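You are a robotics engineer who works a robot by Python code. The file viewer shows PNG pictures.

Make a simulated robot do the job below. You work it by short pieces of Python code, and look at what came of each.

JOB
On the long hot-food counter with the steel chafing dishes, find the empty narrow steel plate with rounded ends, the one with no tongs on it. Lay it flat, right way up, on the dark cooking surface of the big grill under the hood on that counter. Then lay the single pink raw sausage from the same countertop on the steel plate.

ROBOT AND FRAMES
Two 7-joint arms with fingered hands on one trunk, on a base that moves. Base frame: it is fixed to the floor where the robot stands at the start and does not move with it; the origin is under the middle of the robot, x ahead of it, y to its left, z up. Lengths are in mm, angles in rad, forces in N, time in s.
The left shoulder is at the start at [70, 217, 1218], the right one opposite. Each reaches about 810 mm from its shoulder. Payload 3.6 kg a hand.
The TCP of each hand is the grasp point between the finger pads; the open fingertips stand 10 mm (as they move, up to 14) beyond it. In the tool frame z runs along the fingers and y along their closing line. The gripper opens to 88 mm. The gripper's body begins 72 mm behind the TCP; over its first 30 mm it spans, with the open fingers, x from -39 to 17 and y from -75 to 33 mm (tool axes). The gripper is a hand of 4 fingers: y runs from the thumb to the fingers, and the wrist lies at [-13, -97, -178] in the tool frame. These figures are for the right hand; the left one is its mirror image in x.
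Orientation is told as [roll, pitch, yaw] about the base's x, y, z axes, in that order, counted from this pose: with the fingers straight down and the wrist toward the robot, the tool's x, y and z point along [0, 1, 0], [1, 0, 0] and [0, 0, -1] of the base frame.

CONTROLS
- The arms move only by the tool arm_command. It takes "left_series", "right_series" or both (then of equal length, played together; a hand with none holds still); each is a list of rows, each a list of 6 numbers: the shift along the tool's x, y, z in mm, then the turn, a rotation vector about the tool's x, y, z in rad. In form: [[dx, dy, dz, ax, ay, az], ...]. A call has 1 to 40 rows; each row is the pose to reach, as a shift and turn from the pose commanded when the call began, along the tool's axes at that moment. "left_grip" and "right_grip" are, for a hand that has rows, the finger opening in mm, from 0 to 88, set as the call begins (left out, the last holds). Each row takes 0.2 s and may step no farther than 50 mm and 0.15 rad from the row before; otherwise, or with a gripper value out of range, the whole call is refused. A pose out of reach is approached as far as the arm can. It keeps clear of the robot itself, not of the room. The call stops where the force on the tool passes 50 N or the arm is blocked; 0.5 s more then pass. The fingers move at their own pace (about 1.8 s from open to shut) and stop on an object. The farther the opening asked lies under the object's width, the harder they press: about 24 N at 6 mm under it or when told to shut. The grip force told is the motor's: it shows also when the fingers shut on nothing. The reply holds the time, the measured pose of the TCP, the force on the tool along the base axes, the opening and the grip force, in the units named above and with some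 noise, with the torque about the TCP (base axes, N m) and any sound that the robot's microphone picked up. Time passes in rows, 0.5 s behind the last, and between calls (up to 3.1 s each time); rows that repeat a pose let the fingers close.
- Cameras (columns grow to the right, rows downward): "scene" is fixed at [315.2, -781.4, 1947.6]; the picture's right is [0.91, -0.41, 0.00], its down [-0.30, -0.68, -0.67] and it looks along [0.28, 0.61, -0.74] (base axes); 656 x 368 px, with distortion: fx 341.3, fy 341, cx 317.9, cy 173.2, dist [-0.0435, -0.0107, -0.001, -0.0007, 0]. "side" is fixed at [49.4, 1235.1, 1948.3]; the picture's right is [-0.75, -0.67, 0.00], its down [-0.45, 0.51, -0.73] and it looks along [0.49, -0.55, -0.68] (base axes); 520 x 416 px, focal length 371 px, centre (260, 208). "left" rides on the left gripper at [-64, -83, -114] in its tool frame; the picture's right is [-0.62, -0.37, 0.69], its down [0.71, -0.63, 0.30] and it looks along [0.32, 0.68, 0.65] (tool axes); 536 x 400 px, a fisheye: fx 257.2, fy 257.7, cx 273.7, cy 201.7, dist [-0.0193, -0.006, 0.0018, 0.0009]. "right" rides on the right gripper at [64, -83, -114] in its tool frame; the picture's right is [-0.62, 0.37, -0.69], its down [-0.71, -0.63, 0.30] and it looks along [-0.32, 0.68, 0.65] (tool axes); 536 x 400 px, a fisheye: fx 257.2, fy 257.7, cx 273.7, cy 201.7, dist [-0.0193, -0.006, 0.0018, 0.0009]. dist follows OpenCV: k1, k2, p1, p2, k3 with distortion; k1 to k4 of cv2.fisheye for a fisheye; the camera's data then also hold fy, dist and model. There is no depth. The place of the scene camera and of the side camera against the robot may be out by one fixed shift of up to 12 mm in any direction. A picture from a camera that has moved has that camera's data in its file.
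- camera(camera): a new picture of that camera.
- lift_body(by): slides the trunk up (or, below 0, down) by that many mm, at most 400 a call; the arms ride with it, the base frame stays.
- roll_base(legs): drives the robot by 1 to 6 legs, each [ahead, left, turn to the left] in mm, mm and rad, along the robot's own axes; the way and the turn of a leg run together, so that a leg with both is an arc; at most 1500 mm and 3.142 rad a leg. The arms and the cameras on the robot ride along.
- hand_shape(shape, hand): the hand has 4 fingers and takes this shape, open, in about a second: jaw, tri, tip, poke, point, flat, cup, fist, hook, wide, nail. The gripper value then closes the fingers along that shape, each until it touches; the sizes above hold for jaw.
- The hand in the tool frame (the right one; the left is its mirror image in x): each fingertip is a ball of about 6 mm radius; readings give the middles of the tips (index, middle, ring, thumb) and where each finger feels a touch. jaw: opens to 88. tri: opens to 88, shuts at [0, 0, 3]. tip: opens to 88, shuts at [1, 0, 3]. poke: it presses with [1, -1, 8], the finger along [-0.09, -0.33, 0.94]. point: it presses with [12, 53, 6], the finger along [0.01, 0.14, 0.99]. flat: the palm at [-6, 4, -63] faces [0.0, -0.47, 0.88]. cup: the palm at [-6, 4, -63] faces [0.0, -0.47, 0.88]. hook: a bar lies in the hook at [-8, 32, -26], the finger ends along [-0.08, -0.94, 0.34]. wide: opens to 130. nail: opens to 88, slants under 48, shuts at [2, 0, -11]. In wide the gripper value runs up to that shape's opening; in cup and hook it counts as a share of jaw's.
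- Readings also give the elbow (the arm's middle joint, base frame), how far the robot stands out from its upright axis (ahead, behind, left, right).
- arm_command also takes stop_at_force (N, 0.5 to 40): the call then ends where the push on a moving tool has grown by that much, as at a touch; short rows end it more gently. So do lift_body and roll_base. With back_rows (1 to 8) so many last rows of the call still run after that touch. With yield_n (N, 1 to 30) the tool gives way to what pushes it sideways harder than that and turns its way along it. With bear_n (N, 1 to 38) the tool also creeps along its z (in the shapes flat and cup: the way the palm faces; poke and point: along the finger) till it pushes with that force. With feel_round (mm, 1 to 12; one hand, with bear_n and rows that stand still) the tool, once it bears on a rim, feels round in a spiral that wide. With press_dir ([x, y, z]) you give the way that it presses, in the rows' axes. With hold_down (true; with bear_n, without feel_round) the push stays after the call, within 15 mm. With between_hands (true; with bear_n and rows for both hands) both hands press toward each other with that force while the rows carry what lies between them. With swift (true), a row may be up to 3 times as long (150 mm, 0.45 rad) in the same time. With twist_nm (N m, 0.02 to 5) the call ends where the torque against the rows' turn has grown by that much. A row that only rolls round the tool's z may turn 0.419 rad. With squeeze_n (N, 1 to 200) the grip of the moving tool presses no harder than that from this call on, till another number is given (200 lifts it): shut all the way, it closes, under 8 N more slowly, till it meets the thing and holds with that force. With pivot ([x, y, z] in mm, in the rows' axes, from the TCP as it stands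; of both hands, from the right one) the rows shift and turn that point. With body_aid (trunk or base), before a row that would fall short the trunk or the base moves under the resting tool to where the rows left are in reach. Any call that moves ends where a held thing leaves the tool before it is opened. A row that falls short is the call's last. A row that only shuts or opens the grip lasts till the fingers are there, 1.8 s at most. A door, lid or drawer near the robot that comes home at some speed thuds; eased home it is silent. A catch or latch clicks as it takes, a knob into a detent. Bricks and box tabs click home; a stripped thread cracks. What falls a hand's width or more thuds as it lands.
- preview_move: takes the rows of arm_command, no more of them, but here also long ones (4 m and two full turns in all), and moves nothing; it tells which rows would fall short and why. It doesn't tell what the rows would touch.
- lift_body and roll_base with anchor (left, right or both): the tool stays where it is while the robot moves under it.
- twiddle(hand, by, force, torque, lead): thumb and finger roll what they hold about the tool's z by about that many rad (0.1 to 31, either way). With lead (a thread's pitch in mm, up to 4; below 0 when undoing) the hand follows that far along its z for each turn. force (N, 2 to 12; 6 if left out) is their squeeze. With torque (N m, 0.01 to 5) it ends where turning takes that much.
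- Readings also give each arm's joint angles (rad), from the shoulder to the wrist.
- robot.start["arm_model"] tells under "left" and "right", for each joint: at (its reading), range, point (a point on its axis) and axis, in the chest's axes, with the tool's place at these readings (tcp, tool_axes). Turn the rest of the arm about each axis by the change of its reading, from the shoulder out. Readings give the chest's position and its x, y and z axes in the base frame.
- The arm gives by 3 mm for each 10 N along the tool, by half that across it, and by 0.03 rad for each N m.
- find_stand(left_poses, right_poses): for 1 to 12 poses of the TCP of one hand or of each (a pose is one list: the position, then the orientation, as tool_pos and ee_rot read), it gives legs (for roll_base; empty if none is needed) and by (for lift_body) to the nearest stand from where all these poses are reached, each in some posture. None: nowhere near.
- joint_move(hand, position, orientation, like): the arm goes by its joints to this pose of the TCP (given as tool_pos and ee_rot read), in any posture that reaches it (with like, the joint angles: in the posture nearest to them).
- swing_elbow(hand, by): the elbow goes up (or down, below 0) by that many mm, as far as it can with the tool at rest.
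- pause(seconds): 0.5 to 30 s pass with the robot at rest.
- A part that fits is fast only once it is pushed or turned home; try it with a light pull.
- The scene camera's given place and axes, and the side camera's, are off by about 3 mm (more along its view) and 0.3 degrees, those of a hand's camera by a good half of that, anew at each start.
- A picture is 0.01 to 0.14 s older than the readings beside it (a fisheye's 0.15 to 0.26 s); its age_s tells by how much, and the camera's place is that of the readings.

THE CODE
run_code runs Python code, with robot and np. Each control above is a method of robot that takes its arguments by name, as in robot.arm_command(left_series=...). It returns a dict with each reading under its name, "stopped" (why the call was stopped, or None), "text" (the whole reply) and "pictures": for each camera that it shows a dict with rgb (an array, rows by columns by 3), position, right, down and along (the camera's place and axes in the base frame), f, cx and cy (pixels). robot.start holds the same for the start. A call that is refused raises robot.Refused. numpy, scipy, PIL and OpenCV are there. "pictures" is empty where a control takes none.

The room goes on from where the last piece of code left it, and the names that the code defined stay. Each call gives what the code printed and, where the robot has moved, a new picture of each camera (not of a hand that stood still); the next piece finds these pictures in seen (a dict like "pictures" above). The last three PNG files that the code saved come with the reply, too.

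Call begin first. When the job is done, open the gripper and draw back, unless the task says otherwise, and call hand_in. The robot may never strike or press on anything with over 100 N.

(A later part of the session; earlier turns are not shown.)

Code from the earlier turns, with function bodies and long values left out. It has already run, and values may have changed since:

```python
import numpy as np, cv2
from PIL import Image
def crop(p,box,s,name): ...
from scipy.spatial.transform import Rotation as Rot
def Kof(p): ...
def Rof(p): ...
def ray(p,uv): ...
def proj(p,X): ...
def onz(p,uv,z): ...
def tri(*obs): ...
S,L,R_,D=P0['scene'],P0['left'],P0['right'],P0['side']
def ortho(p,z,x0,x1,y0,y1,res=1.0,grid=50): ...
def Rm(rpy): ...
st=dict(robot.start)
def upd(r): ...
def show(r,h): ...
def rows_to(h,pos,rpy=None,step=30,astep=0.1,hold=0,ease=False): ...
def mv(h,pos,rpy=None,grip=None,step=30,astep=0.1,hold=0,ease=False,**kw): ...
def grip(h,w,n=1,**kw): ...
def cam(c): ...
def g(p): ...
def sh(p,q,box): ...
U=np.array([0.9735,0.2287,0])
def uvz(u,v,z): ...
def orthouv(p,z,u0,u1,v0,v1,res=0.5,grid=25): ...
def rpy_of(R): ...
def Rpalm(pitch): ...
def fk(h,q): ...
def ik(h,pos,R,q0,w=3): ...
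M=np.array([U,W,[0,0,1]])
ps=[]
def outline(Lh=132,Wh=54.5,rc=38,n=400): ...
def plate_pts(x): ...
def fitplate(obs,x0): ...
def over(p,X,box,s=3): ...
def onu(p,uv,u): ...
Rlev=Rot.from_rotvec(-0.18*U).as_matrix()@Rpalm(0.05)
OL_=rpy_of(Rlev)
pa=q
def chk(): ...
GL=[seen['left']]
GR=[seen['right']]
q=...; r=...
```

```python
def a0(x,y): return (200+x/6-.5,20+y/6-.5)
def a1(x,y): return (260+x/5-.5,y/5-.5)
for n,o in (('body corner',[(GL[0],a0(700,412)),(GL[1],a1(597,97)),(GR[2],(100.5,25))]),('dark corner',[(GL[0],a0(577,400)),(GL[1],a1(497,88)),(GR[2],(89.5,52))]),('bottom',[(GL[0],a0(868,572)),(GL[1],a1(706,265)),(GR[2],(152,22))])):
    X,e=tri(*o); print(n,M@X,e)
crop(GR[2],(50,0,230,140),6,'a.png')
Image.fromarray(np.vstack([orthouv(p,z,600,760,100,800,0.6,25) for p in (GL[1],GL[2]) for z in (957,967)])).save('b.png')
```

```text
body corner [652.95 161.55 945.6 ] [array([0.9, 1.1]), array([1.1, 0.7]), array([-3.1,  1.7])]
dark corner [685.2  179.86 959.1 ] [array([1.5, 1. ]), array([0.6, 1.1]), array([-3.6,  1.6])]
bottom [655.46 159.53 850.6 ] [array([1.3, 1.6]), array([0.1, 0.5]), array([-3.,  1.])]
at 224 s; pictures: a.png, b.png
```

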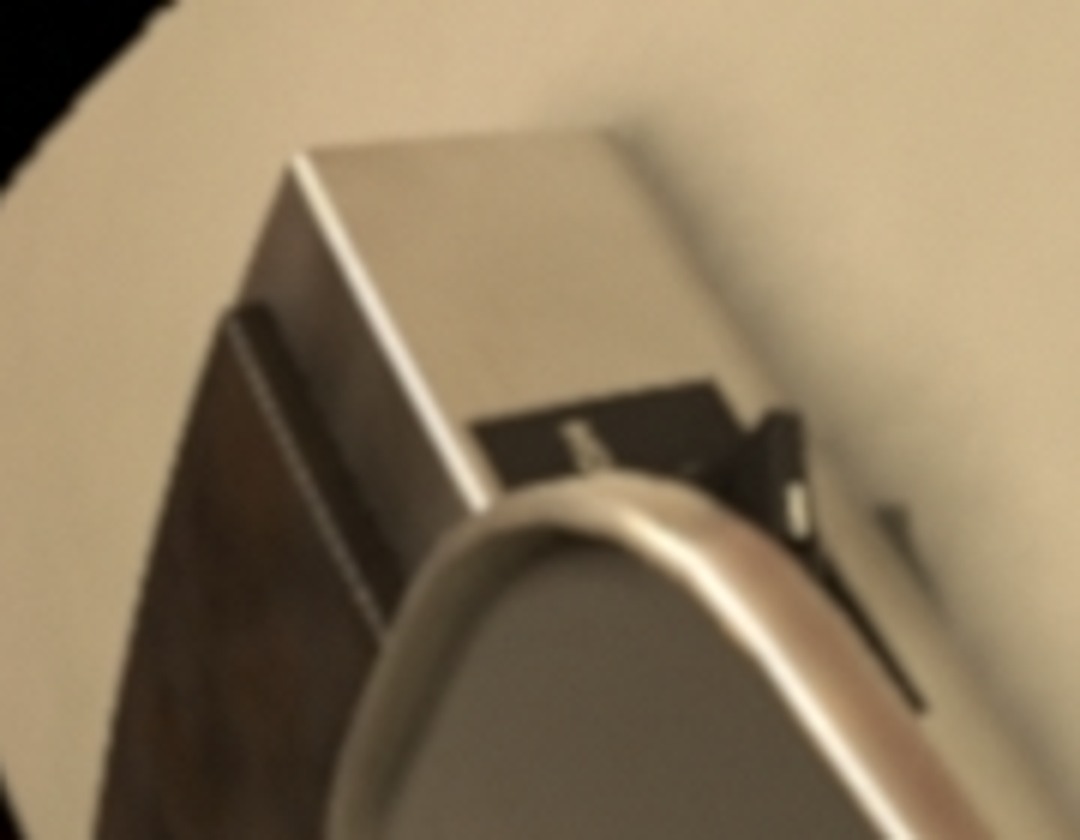

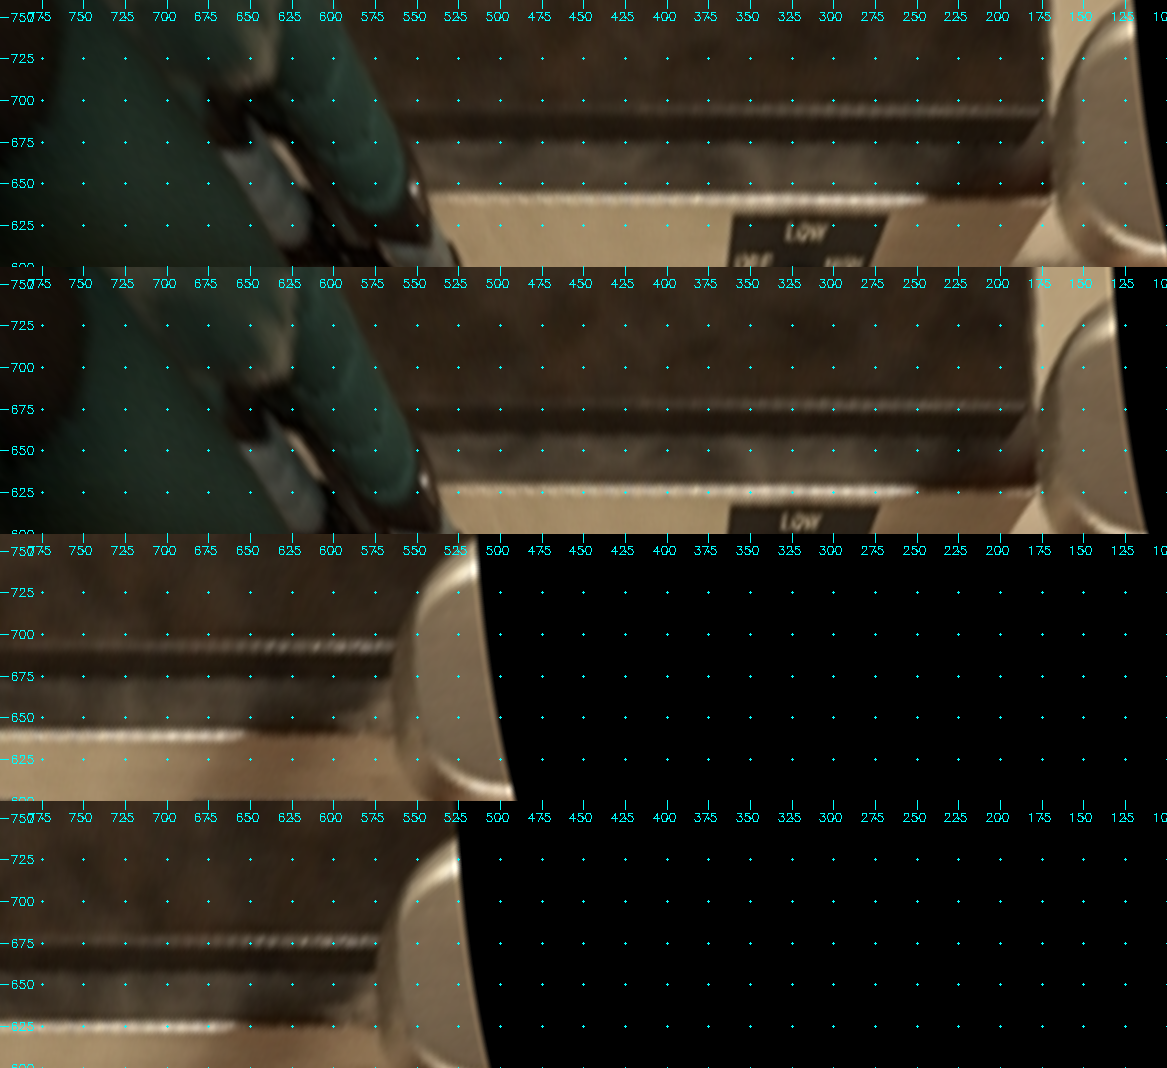

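```python
r=upd(robot.roll_base(legs=[[80,0,-0.005]],stop_at_force=12)); show(r,'right')
r=upd(robot.roll_base(legs=[[62,-150,0]],anchor='right')); show(r,'right'); q=chk()
print(M@r['right_tool_pos'],M@np.r_[r['robot x, y, heading'][:2],0],r['robot x, y, heading'],r['right_joint angles'],M@r['right_elbow'],M@r['left_tool_pos'])
r=upd(robot.hand_shape(shape='poke',hand='left')); print(r['left_fingertips'],r['left_grip_width'])
```

```text
t 227.2 stop: None | pos [493.6, 609.0, 1018.6] rot [1.313, 1.382, -1.6] F [0.1, 0.3, -1.5] T [0.01, 0.03, 0.02] w 0.0 gf 23.6
    right_touch: [[4.7, 1.6, 3.2], [-10.1, -1.0, 3.5], [-21.5, -1.8, -0.1], [-1.0, -3.0, 1.5]]
t 231.7 stop: None | pos [493.0, 606.8, 1017.9] rot [1.311, 1.384, -1.602] F [0.2, 0.0, -2.3] T [0.01, 0.04, 0.0] w 0.0 gf 24.4
    right_touch: [[6.2, 0.8, 2.9], [-8.2, -1.6, 3.3], [-23.0, -2.0, 0.1], [0.1, -3.8, 1.9]]
      img (-1, 5, 0.4) (-5, -14, 0.48) tips [[5.6, 4.5, 3.8], [-8.3, 3.2, 4.2], [-23.2, 0.8, 0.1], [-0.4, -7.3, 1.6]]
[ 618.71  477.97 1017.9 ] [ 99.77 561.57   0.  ] [-31.3, 569.5, 0.235] [0.981, 0.677, -1.34, 2.183, 0.216, -1.651, -1.904] [ 372.52  197.85 1093.2 ] [ 503.8   705.48 1090.3 ]
[[-1.2, 3.7, 4.4], [6.6, -3.5, -38.1], [20.8, -6.3, -42.7], [-10.2, 0.7, -31.9]] 0.0
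at 233 s; pictures: scene, right, left, side
```

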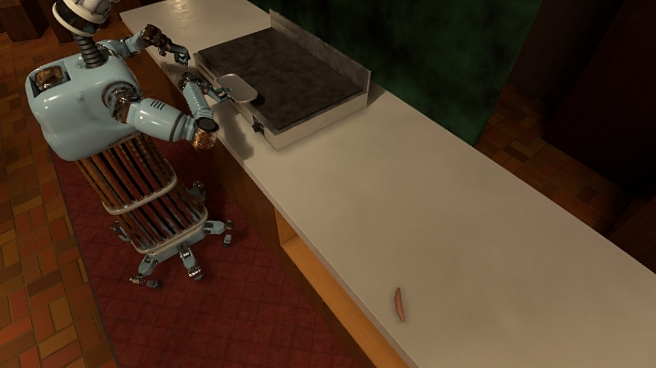

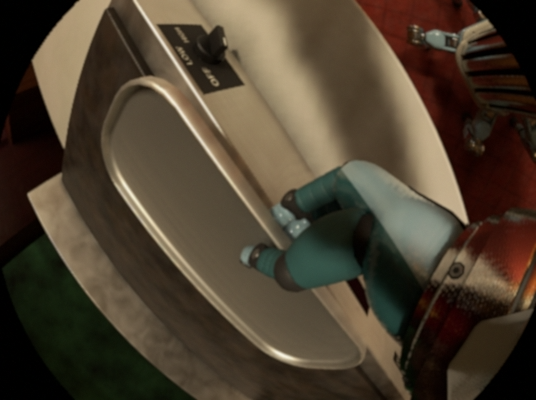

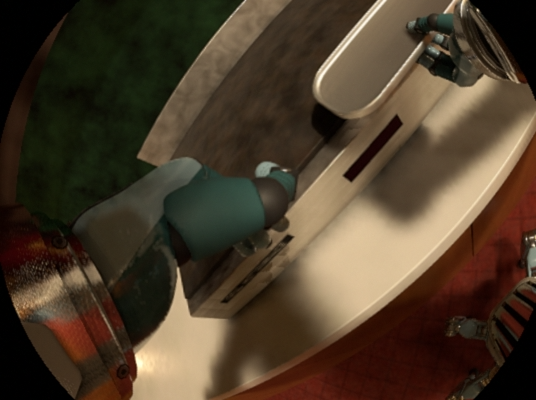

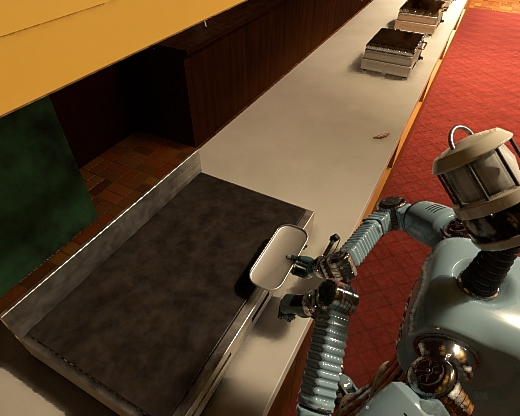

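```python
OLf=[0,-0.15,0.231]
r=mv('left',uvz(715,750,1030),OLf,ease=True)
pl1=cam('left')
r=mv('left',uvz(715,750,982),OLf,step=10)
r=mv('left',uvz(715,750,955),OLf,step=2,stop_at_force=2.5)
print(M@r['left_tool_pos'],r['left_fingertips'],r.get('left_touch'))
pl2=cam('left')
r=mv('left',uvz(700,750,1010),OLf,step=10)
pr=cam('right')
crop(pr,(70,50,400,400),3,'a.png')
crop(pl1,(260,0,536,200),4,'b.png')
```

```text
t 236.2 stop: None | pos [526.9, 894.0, 1030.6] rot [-0.001, -0.146, 0.231] F [0.3, 0.9, 0.2] T [-0.03, -0.04, 0.0] w 0.0 gf 0.1
    right_touch: [[5.0, 1.1, 3.5], [-10.0, -2.1, 1.9], [-22.9, -3.9, 0.0], [-0.8, -3.8, 2.1]]
t 237.5 stop: None | pos [523.8, 893.1, 981.4] rot [0.001, -0.146, 0.231] F [0.7, -0.6, 0.6] T [0.02, 0.02, 0.0] w 0.0 gf 0.1
    right_touch: [[6.1, 1.9, 3.1], [-10.3, -1.4, 2.2], [-23.6, -4.3, 0.3], [-0.8, -4.1, 1.9]]
t 239.4 stop: stopped in row 7 (left hand): the force on the tool changed by as much as was asked; the commanded pose now lies on the row's line, as far along as the tool got | pos [525.0, 893.7, 972.1] rot [-0.006, -0.154, 0.233] F [0.1, 0.7, 0.6] T [0.02, 0.01, -0.02] w 0.0 gf 0.0
    left_touch: [[-4.0, 2.7, 8.7], -, -, -]
    right_touch: [[4.5, 1.3, 2.5], [-10.8, -1.2, 3.6], [-22.6, -4.4, -0.5], [-2.5, -3.3, 1.6]]
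[715.48 749.95 972.1 ] [[-1.7, -0.8, 1.8], [7.0, -2.5, -38.9], [20.8, -6.1, -47.1], [-5.3, -2.8, -33.6]] [[-4.0, 2.7, 8.7], None, None, None]
t 240.8 stop: None | pos [508.5, 889.4, 1012.5] rot [0.008, -0.151, 0.231] F [0.9, 0.1, 0.6] T [0.0, -0.01, 0.04] w 0.0 gf 0.0
    right_touch: [[4.7, 0.9, 2.8], [-11.0, -1.3, 2.9], [-23.2, -4.1, -0.4], [-1.4, -3.2, 1.7]]
at 241 s; pictures: scene, left, side, a.png, b.png
```

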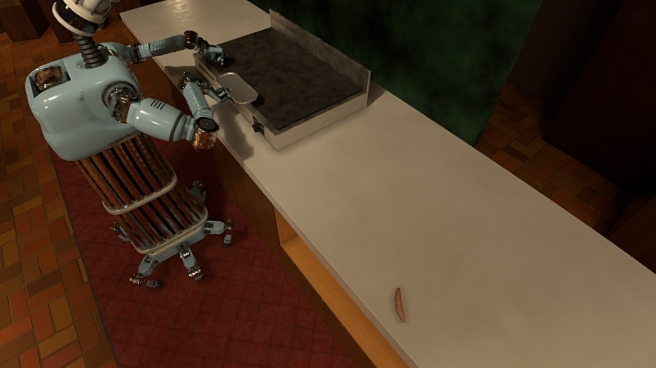

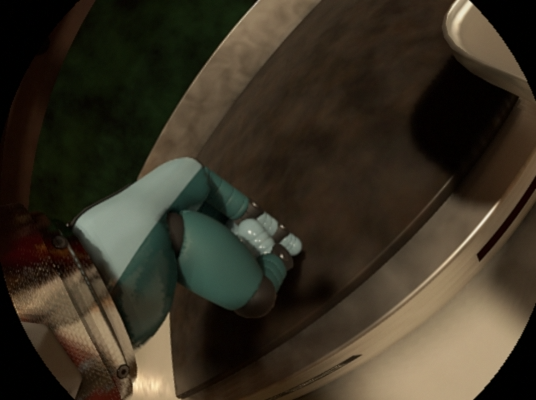

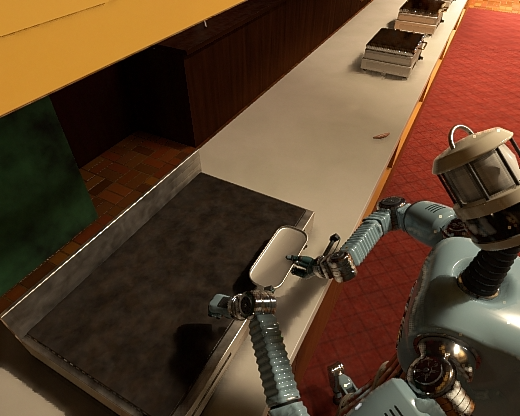

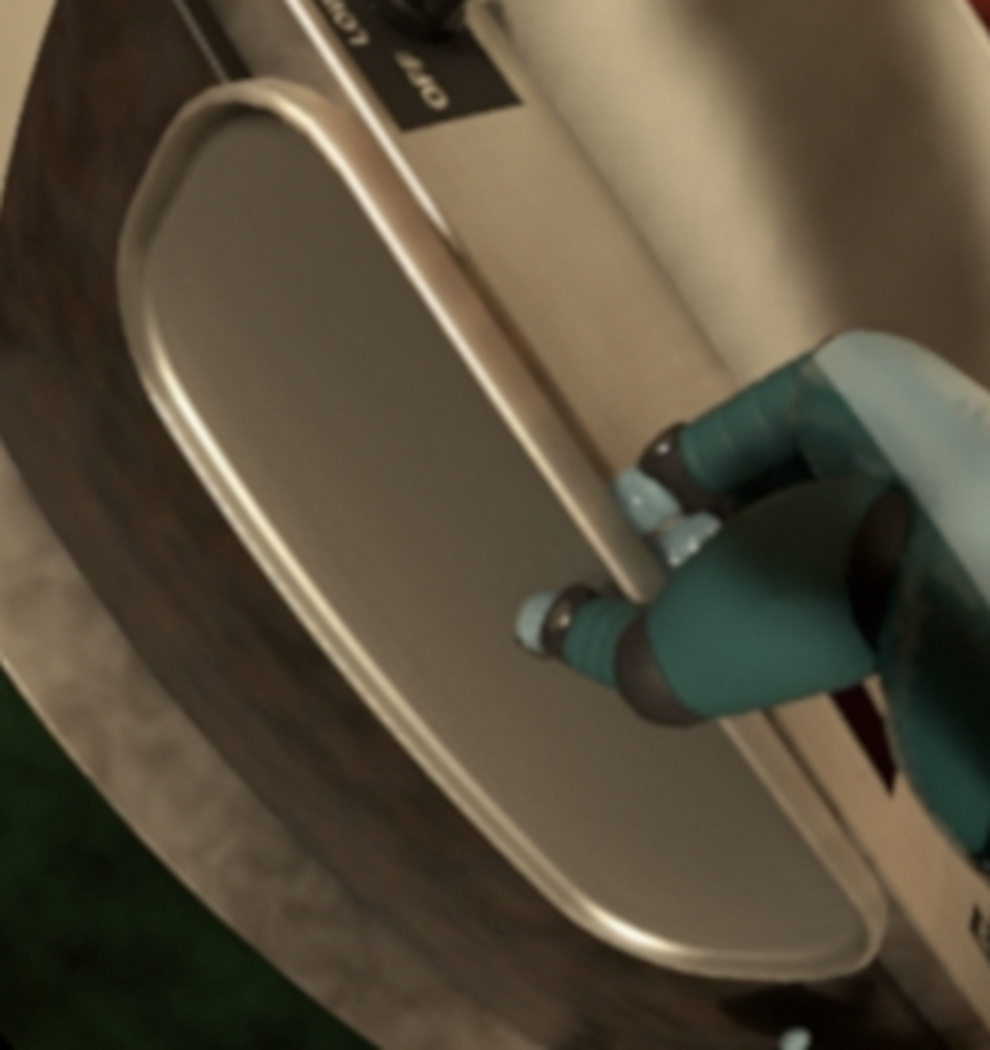

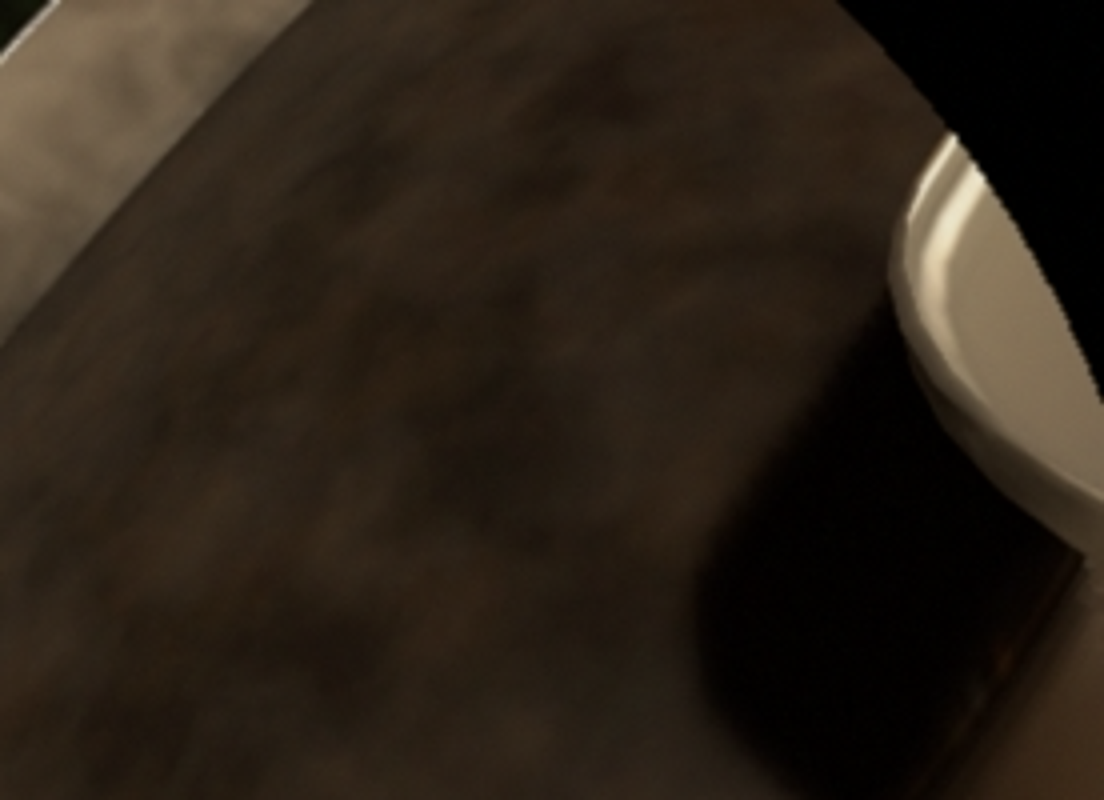

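```python
uv=np.array([(150,395),(400,735),(575,915),(118,270),(150,165),(195,100),(250,80),(335,160),(405,262),(533,445),(623,578),(742,738),(823,858),(720,973),(830,972),(630,950)])/3-.5+[70,50]
x,e=fitplate([(pr,uv)],np.array([652,478,1026,0.0,0,0.]));print(x,e,'TCP',M@st['right_tool_pos'])
Image.fromarray(np.vstack([orthouv(p,z,620,720,450,800,0.4,25) for p,z in ((pl2,963.5),(pl2,952),(pl1,963.5),(pl1,952))])).save('b.png')
Image.fromarray(np.vstack([orthouv(p,z,620,720,130,480,0.4,25) for p,z in ((pr,963.5),(pr,952))])).save('a.png')
```

```text
[ 647.97  482.25 1027.58    0.01    0.      0.01] 0.7485335054650123 TCP [ 617.43  479.09 1019.  ]
at 241 s; pictures: b.png, a.png
```

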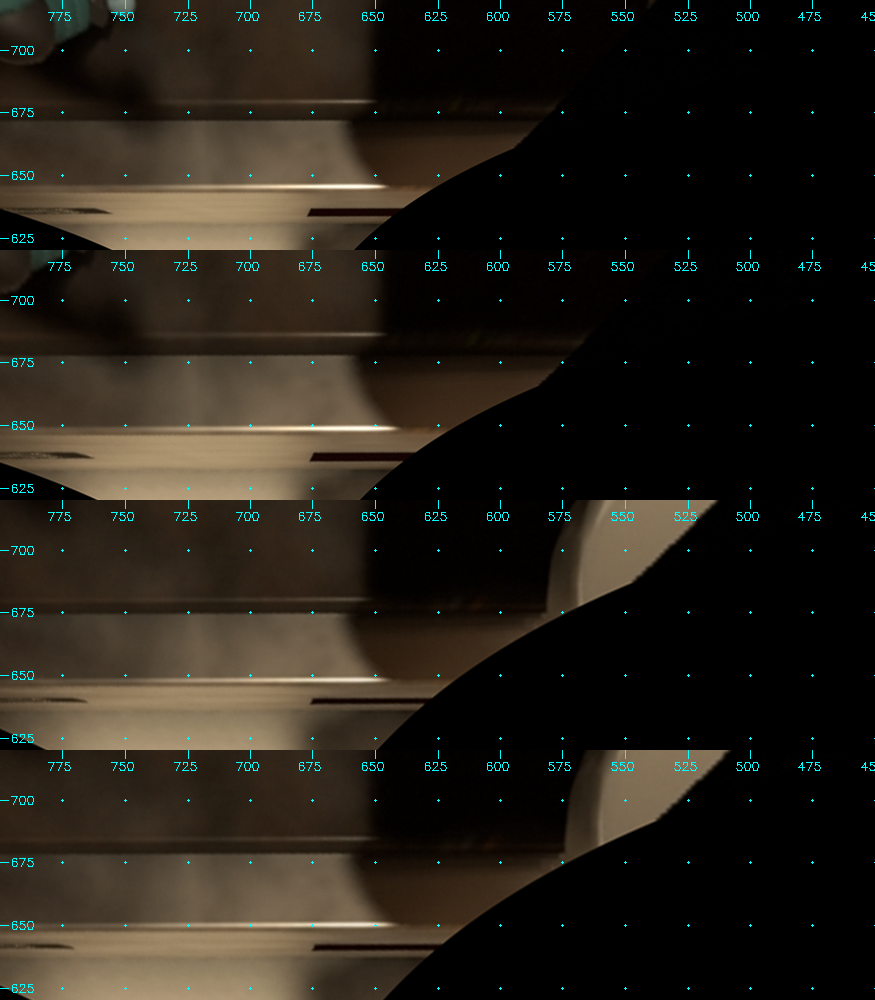

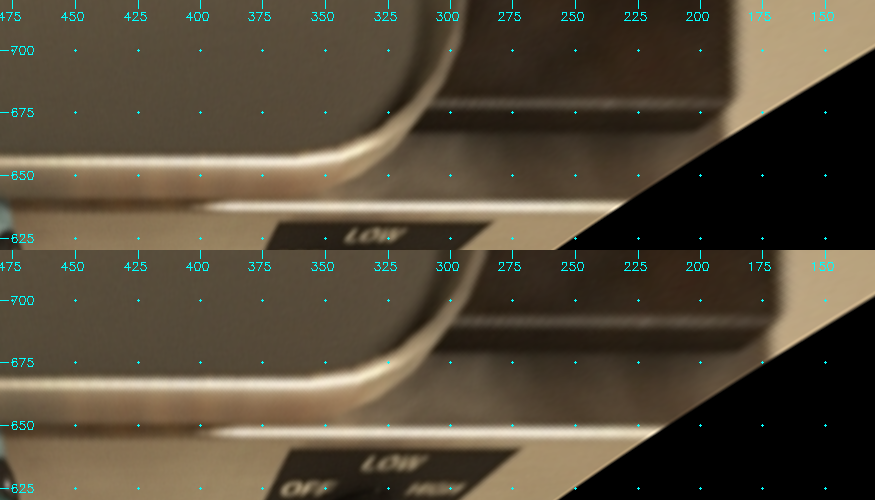

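```python
r=mv('right',uvz(634,479,982),OL_,step=6,ease=True)
print(M@r['right_tool_pos'])
r=mv('right',uvz(635,479,964),OL_,step=1.5,stop_at_force=2.5)
r=upd(robot.pause(seconds=1)); show(r,'right'); print(M@r['right_tool_pos'])
pl=cam('left'); crop(pl,(340,0,536,200),5,'a.png')
```

```text
t 243.5 stop: None | pos [508.3, 611.8, 981.8] rot [1.313, 1.383, -1.597] F [-0.2, 0.5, -1.4] T [-0.01, 0.06, -0.03] w 0.0 gf 24.0
    right_touch: [[3.3, 0.3, 2.6], [-11.0, -1.2, 2.8], [-23.0, -3.2, -0.2], [-1.6, -3.4, 2.4]]
[634.75 479.34 981.8 ]
t 246.2 stop: None | pos [508.9, 613.2, 965.1] rot [1.307, 1.385, -1.614] F [-0.4, -0.4, -0.9] T [0.07, 0.04, 0.02] w 0.0 gf 24.2
    right_touch: [[4.4, 0.6, 2.7], [-7.1, -1.0, 3.3], [-22.8, -3.5, 0.5], [-2.0, -3.5, 1.7]]
t 247.2 stop: None | pos [508.8, 613.2, 965.1] rot [1.306, 1.384, -1.612] F [-0.7, -0.2, -0.3] T [0.02, -0.01, 0.01] w 0.0 gf 24.1
    right_touch: [[3.1, 0.6, 3.6], [-6.7, -1.4, 3.4], [-23.5, -2.8, 0.2], [-1.2, -4.1, 2.2]]
[635.56 480.59 965.1 ]
at 247 s; pictures: scene, right, side, a.png
```

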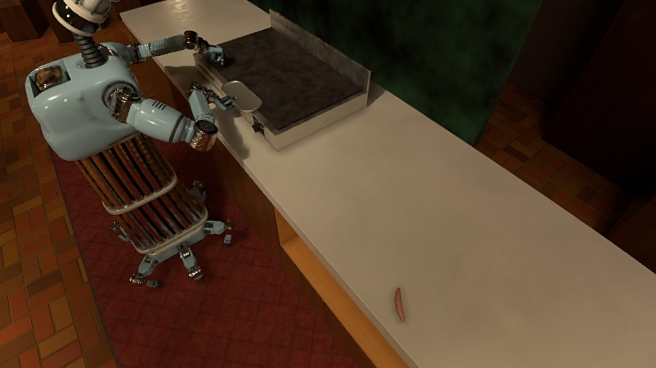

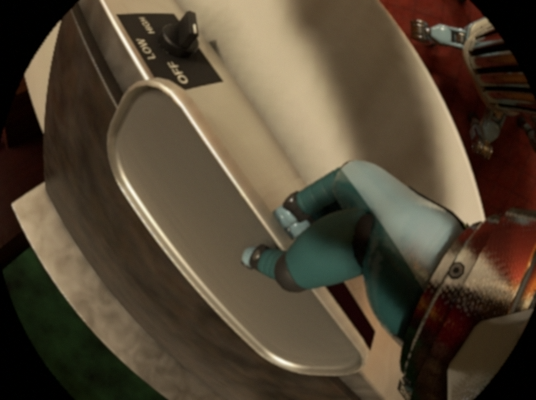

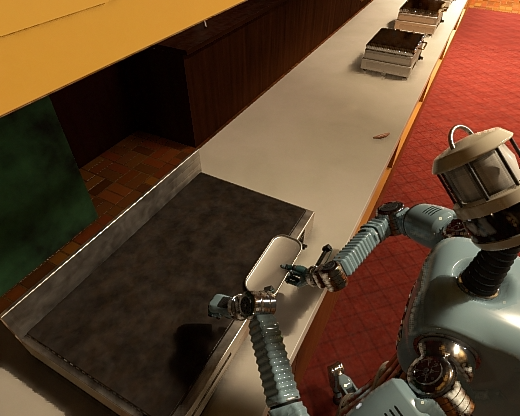

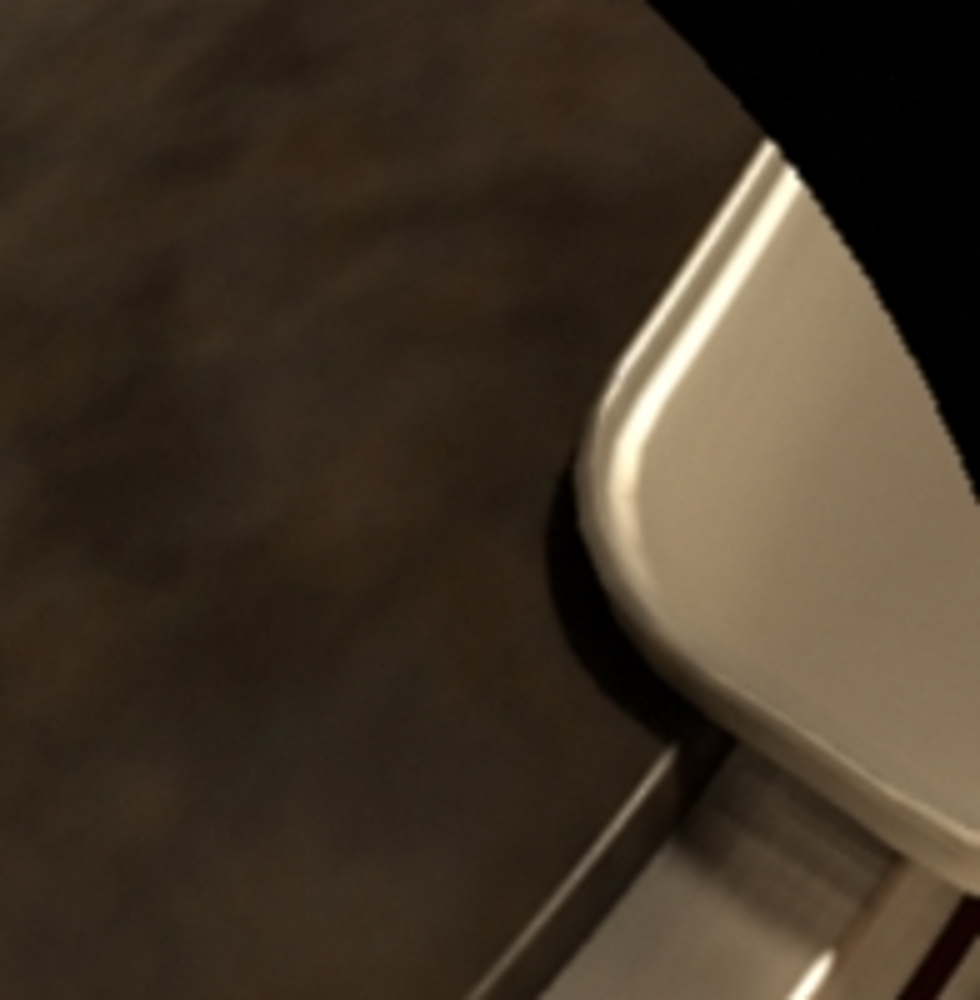

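```python
print(robot.preview_move(left_series=rows_to('left',uvz(702,486,1000),OLf))['text'])
r=mv('left',uvz(702,580,1015),OLf,step=20,ease=True)
r=mv('left',uvz(702,486,1005),OLf,step=6,stop_at_force=4)
print(M@r['left_tool_pos'],r['left_joint angles'],M@r['left_elbow'])
pl=cam('left')
Image.fromarray(orthouv(pl,975,590,760,320,650,0.3,25)).save('b.png')
```

```text
every row is in reach
left fingertips at the last pose, as now bent (base frame): [[574.0, 633.0, 997.0], [562.0, 639.0, 1038.0], [555.0, 652.0, 1046.0], [566.0, 628.0, 1033.0]]
t 250.4 stop: None | pos [550.5, 725.7, 1015.1] rot [-0.001, -0.151, 0.232] F [-1.1, 0.8, 0.4] T [-0.01, 0.03, -0.01] w 0.0 gf 0.0
    right_touch: [[3.7, 1.2, 3.1], [-6.3, -0.9, 3.2], [-22.4, -2.8, -0.4], [-0.6, -3.5, 2.2]]
t 254.6 stop: None | pos [571.2, 634.8, 1004.7] rot [-0.001, -0.151, 0.232] F [0.3, -0.2, 0.1] T [0.0, 0.03, -0.02] w 0.0 gf 0.0
    right_touch: [[5.8, 0.6, 2.4], [-7.0, -1.4, 2.5], [-23.8, -3.7, -0.9], [0.3, -3.9, 2.1]]
[ 701.24  487.34 1004.7 ] [1.051, 0.059, -1.098, 1.401, 0.255, -1.468, 1.056] [ 420.34  772.65 1093.5 ]
at 255 s; pictures: scene, left, side, b.png
```

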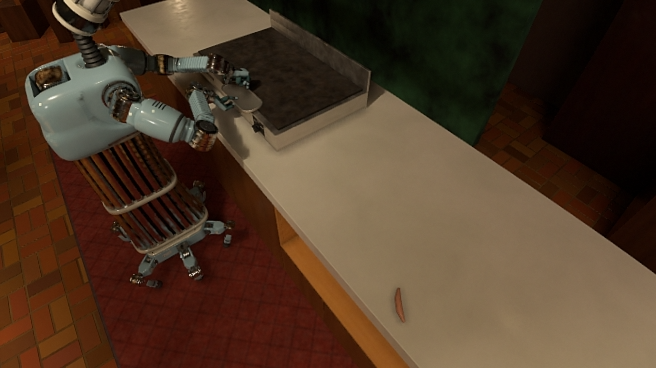

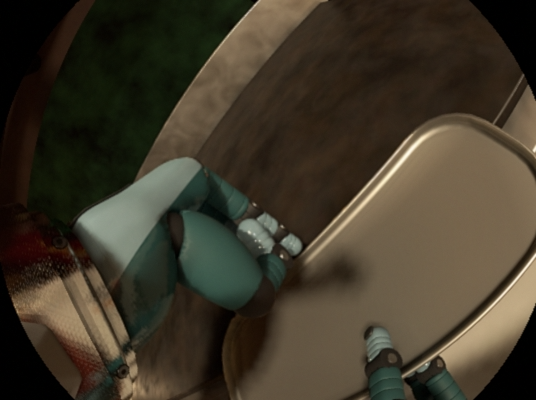

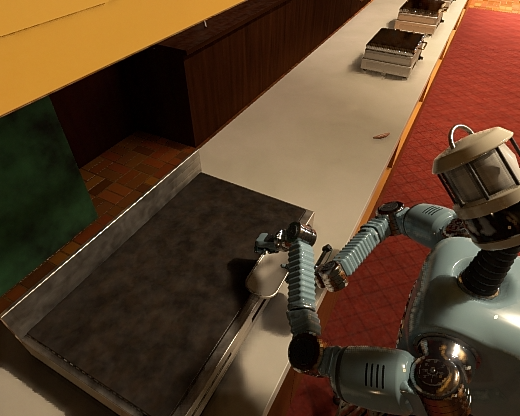

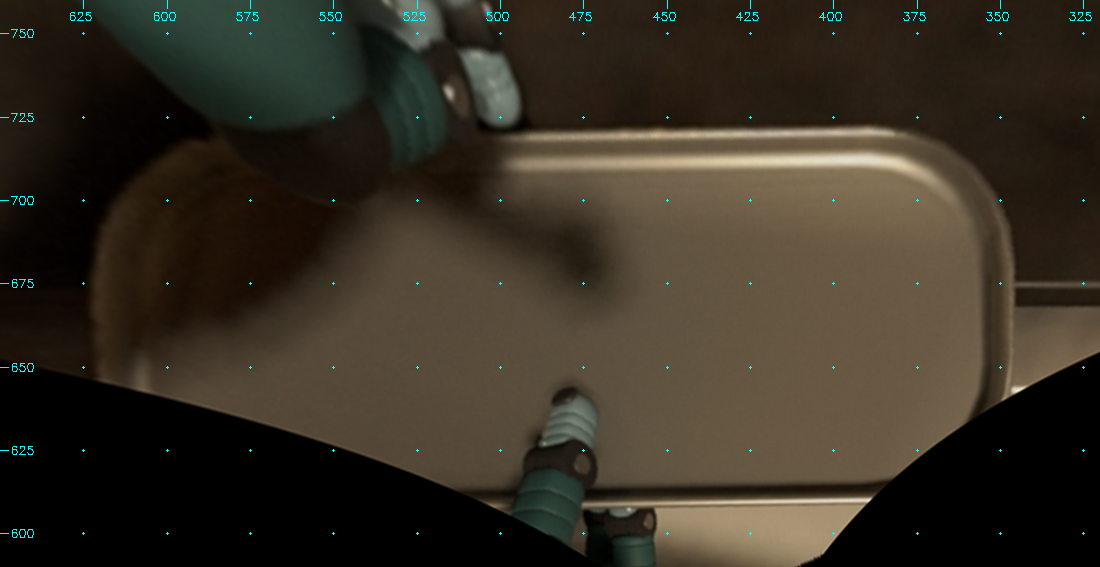

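```python
r=mv('left',uvz(697,488,988),OLf,step=4,stop_at_force=2.5)
if not r['stopped']: r=mv('left',uvz(697,488,970),OLf,step=1.5,stop_at_force=2)
print(M@r['left_tool_pos'])
dn=[float(a) for a in Rm(st['left_ee_rot']).T@np.array([0,0,-1.])]
r=upd(robot.arm_command(left_series=[[0]*6]*6,bear_n=4,press_dir=dn,hold_down=True)); show(r,'left'); show(r,'right'); print(M@r['left_tool_pos'])
```

```text
t 256.1 stop: None | pos [567.4, 633.0, 988.2] rot [-0.001, -0.151, 0.232] F [0.5, -0.9, -0.4] T [0.0, 0.0, -0.01] w 0.0 gf 0.1
    right_touch: [[6.0, 1.3, 3.4], [-6.7, -1.3, 2.9], [-22.4, -3.6, -1.0], [-0.1, -4.3, 2.5]]
t 258.6 stop: stopped in row 10 (left hand): the force on the tool changed by as much as was asked; the commanded pose now lies on the row's line, as far along as the tool got | pos [568.2, 634.3, 977.6] rot [-0.001, -0.151, 0.232] F [0.0, 1.3, 1.4] T [-0.03, 0.02, 0.01] w 0.0 gf 0.0
    left_touch: [[-4.2, 3.9, 9.0], -, -, -]
    right_touch: [[5.5, 1.7, 2.7], [-7.8, -1.3, 2.8], [-22.4, -4.0, -0.4], [0.2, -3.8, 1.9]]
[698.21 487.54 977.6 ]
t 259.9 stop: None | pos [567.0, 635.2, 976.0] rot [0.0, -0.147, 0.231] F [-0.1, 0.9, 3.5] T [0.0, -0.01, -0.02] w 0.0 gf 0.0
    left_touch: [[-5.2, 2.2, 7.6], -, -, -]
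    right_touch: [[6.2, 1.7, 2.4], [-7.1, -1.2, 2.9], [-22.0, -3.6, -0.7], [0.6, -4.2, 1.5]]
t 259.9 stop: None | pos [508.5, 613.1, 965.4] rot [1.309, 1.381, -1.612] F [-0.3, -0.6, 0.4] T [-0.02, 0.03, -0.02] w 0.0 gf 24.0
    left_touch: [[-5.2, 2.2, 7.6], -, -, -]
    right_touch: [[6.2, 1.7, 2.4], [-7.1, -1.2, 2.9], [-22.0, -3.6, -0.7], [0.6, -4.2, 1.5]]
[697.24 488.69 976.  ]
at 260 s; pictures: scene, left, side
```

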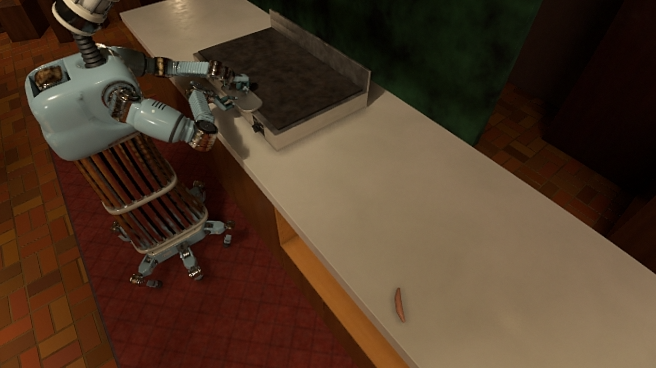

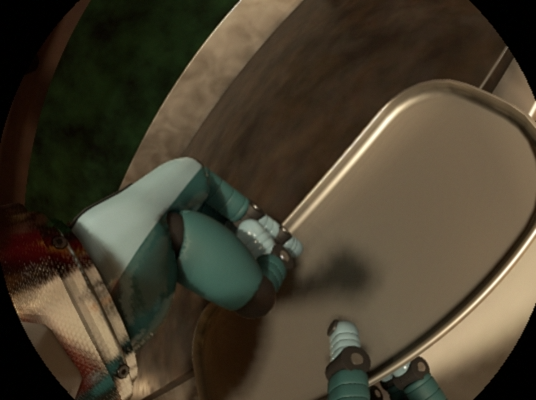

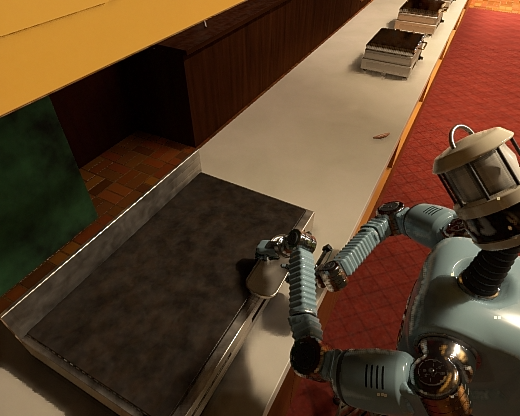

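```python
r=grip('right',30,4); show(r,'left')
pl=cam('left')
Image.fromarray(orthouv(pl,976,590,760,320,650,0.3,25)).save('b.png')
```

```text
t 262.4 stop: None | pos [507.0, 612.3, 964.6] rot [1.315, 1.382, -1.607] F [-0.2, 0.2, 0.1] T [-0.02, -0.03, 0.02] w 30.5 gf 0.0
    left_touch: [[-3.8, 5.2, 8.9], -, -, -]
   tips [[5.8, 20.2, 3.4], [-9.1, 21.7, 2.8], [-22.6, 21.7, 0.2], [0.1, -21.9, 1.6]]
t 262.4 stop: None | pos [567.0, 633.5, 977.5] rot [0.001, -0.149, 0.229] F [0.5, -0.6, 2.6] T [-0.02, 0.01, 0.0] w 0.0 gf 0.1
    left_touch: [[-3.8, 5.2, 8.9], -, -, -]
at 262 s; pictures: scene, right, side, b.png
```

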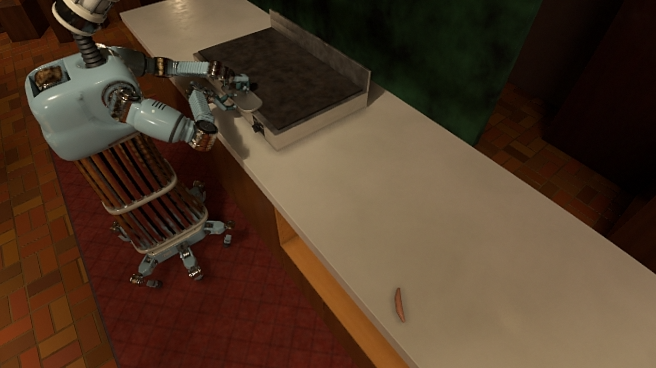

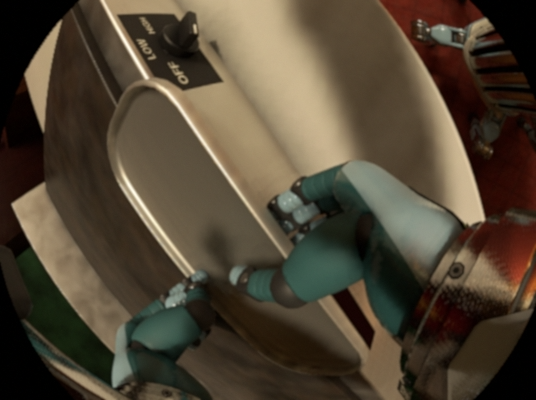

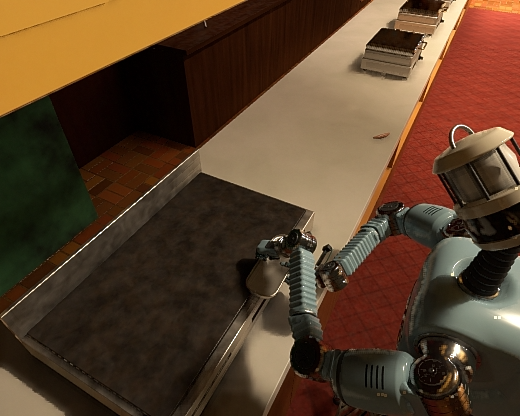

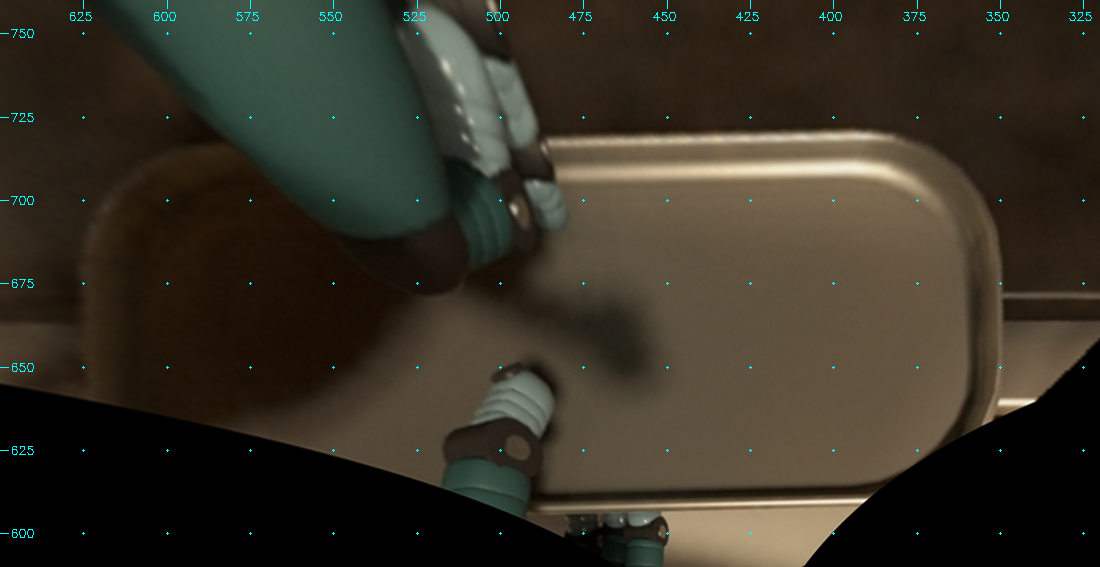

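```python
def slide(d,n,f=5):
    Ra=Rm(st['left_ee_rot']); dn=[float(a) for a in Ra.T@np.array([0,0,-1.])]; dd=Ra.T@U*d
    rows=[[0]*6]*3+[[float(a) for a in np.r_[dd*i/n,0,0,0]] for i in range(1,n+1)]
    r=upd(robot.arm_command(left_series=rows,bear_n=f,press_dir=dn,hold_down=True)); show(r,'left'); print(M@r['left_tool_pos']); return r
r=slide(25,12)
pl=cam('left')
Image.fromarray(orthouv(pl,976,590,790,320,650,0.3,25)).save('b.png')
```

```text
t 265.6 stop: None | pos [590.8, 639.4, 976.9] rot [0.001, -0.149, 0.229] F [-1.6, -0.5, 4.1] T [0.03, -0.05, 0.0] w 0.0 gf 0.0
    left_touch: [[-2.6, 6.7, 8.5], -, -, -]
[721.37 487.34 976.9 ]
at 266 s; pictures: scene, left, side, b.png
```

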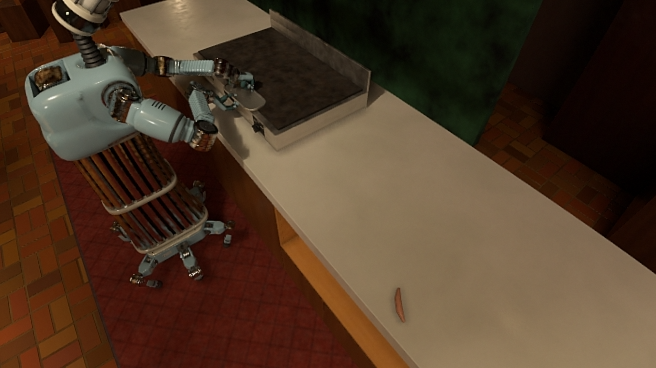

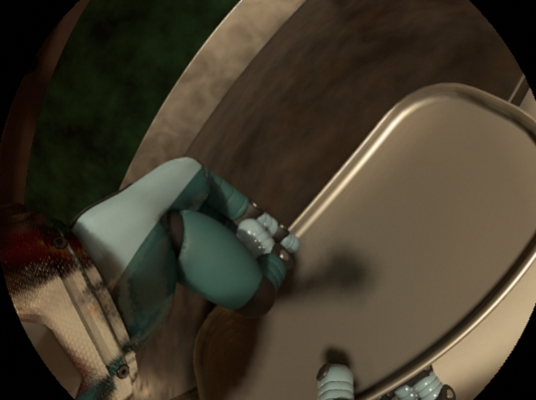

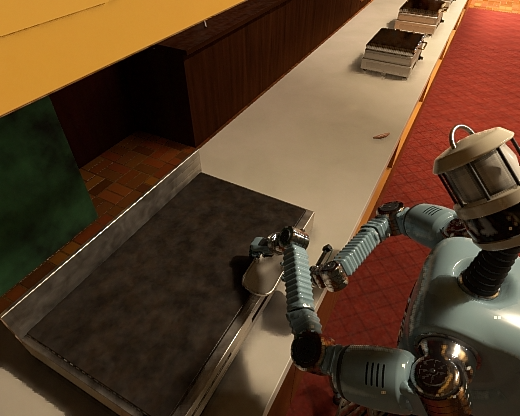

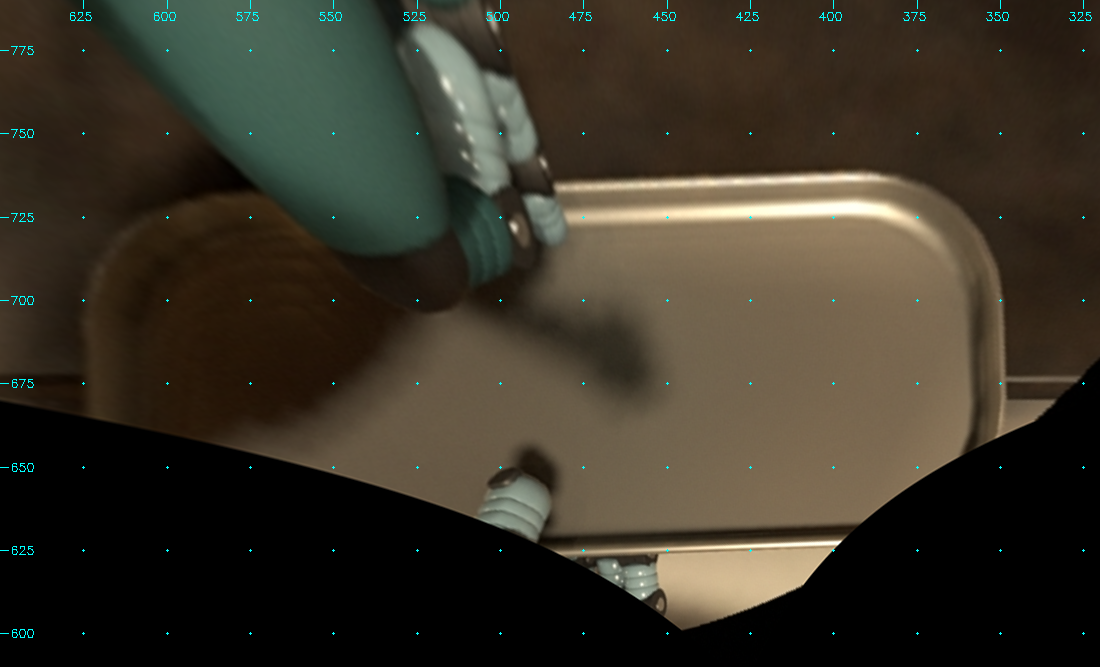

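```python
r=slide(50,20); show(r,'right')
pl=cam('left')
Image.fromarray(orthouv(pl,976,640,840,320,650,0.3,25)).save('b.png')
```

```text
t 270.6 stop: None | pos [639.0, 650.0, 976.9] rot [-0.001, -0.151, 0.227] F [-1.5, -0.7, 6.6] T [-0.02, -0.06, -0.03] w 0.0 gf 0.1
    left_touch: [[-3.9, 6.4, 7.9], -, -, -]
[770.72 486.64 976.9 ]
t 270.6 stop: None | pos [506.5, 612.9, 966.1] rot [1.322, 1.384, -1.598] F [-0.3, 0.3, -0.5] T [0.03, -0.01, 0.0] w 30.5 gf 0.0
    left_touch: [[-3.9, 6.4, 7.9], -, -, -]
at 271 s; pictures: scene, left, side, b.png
```

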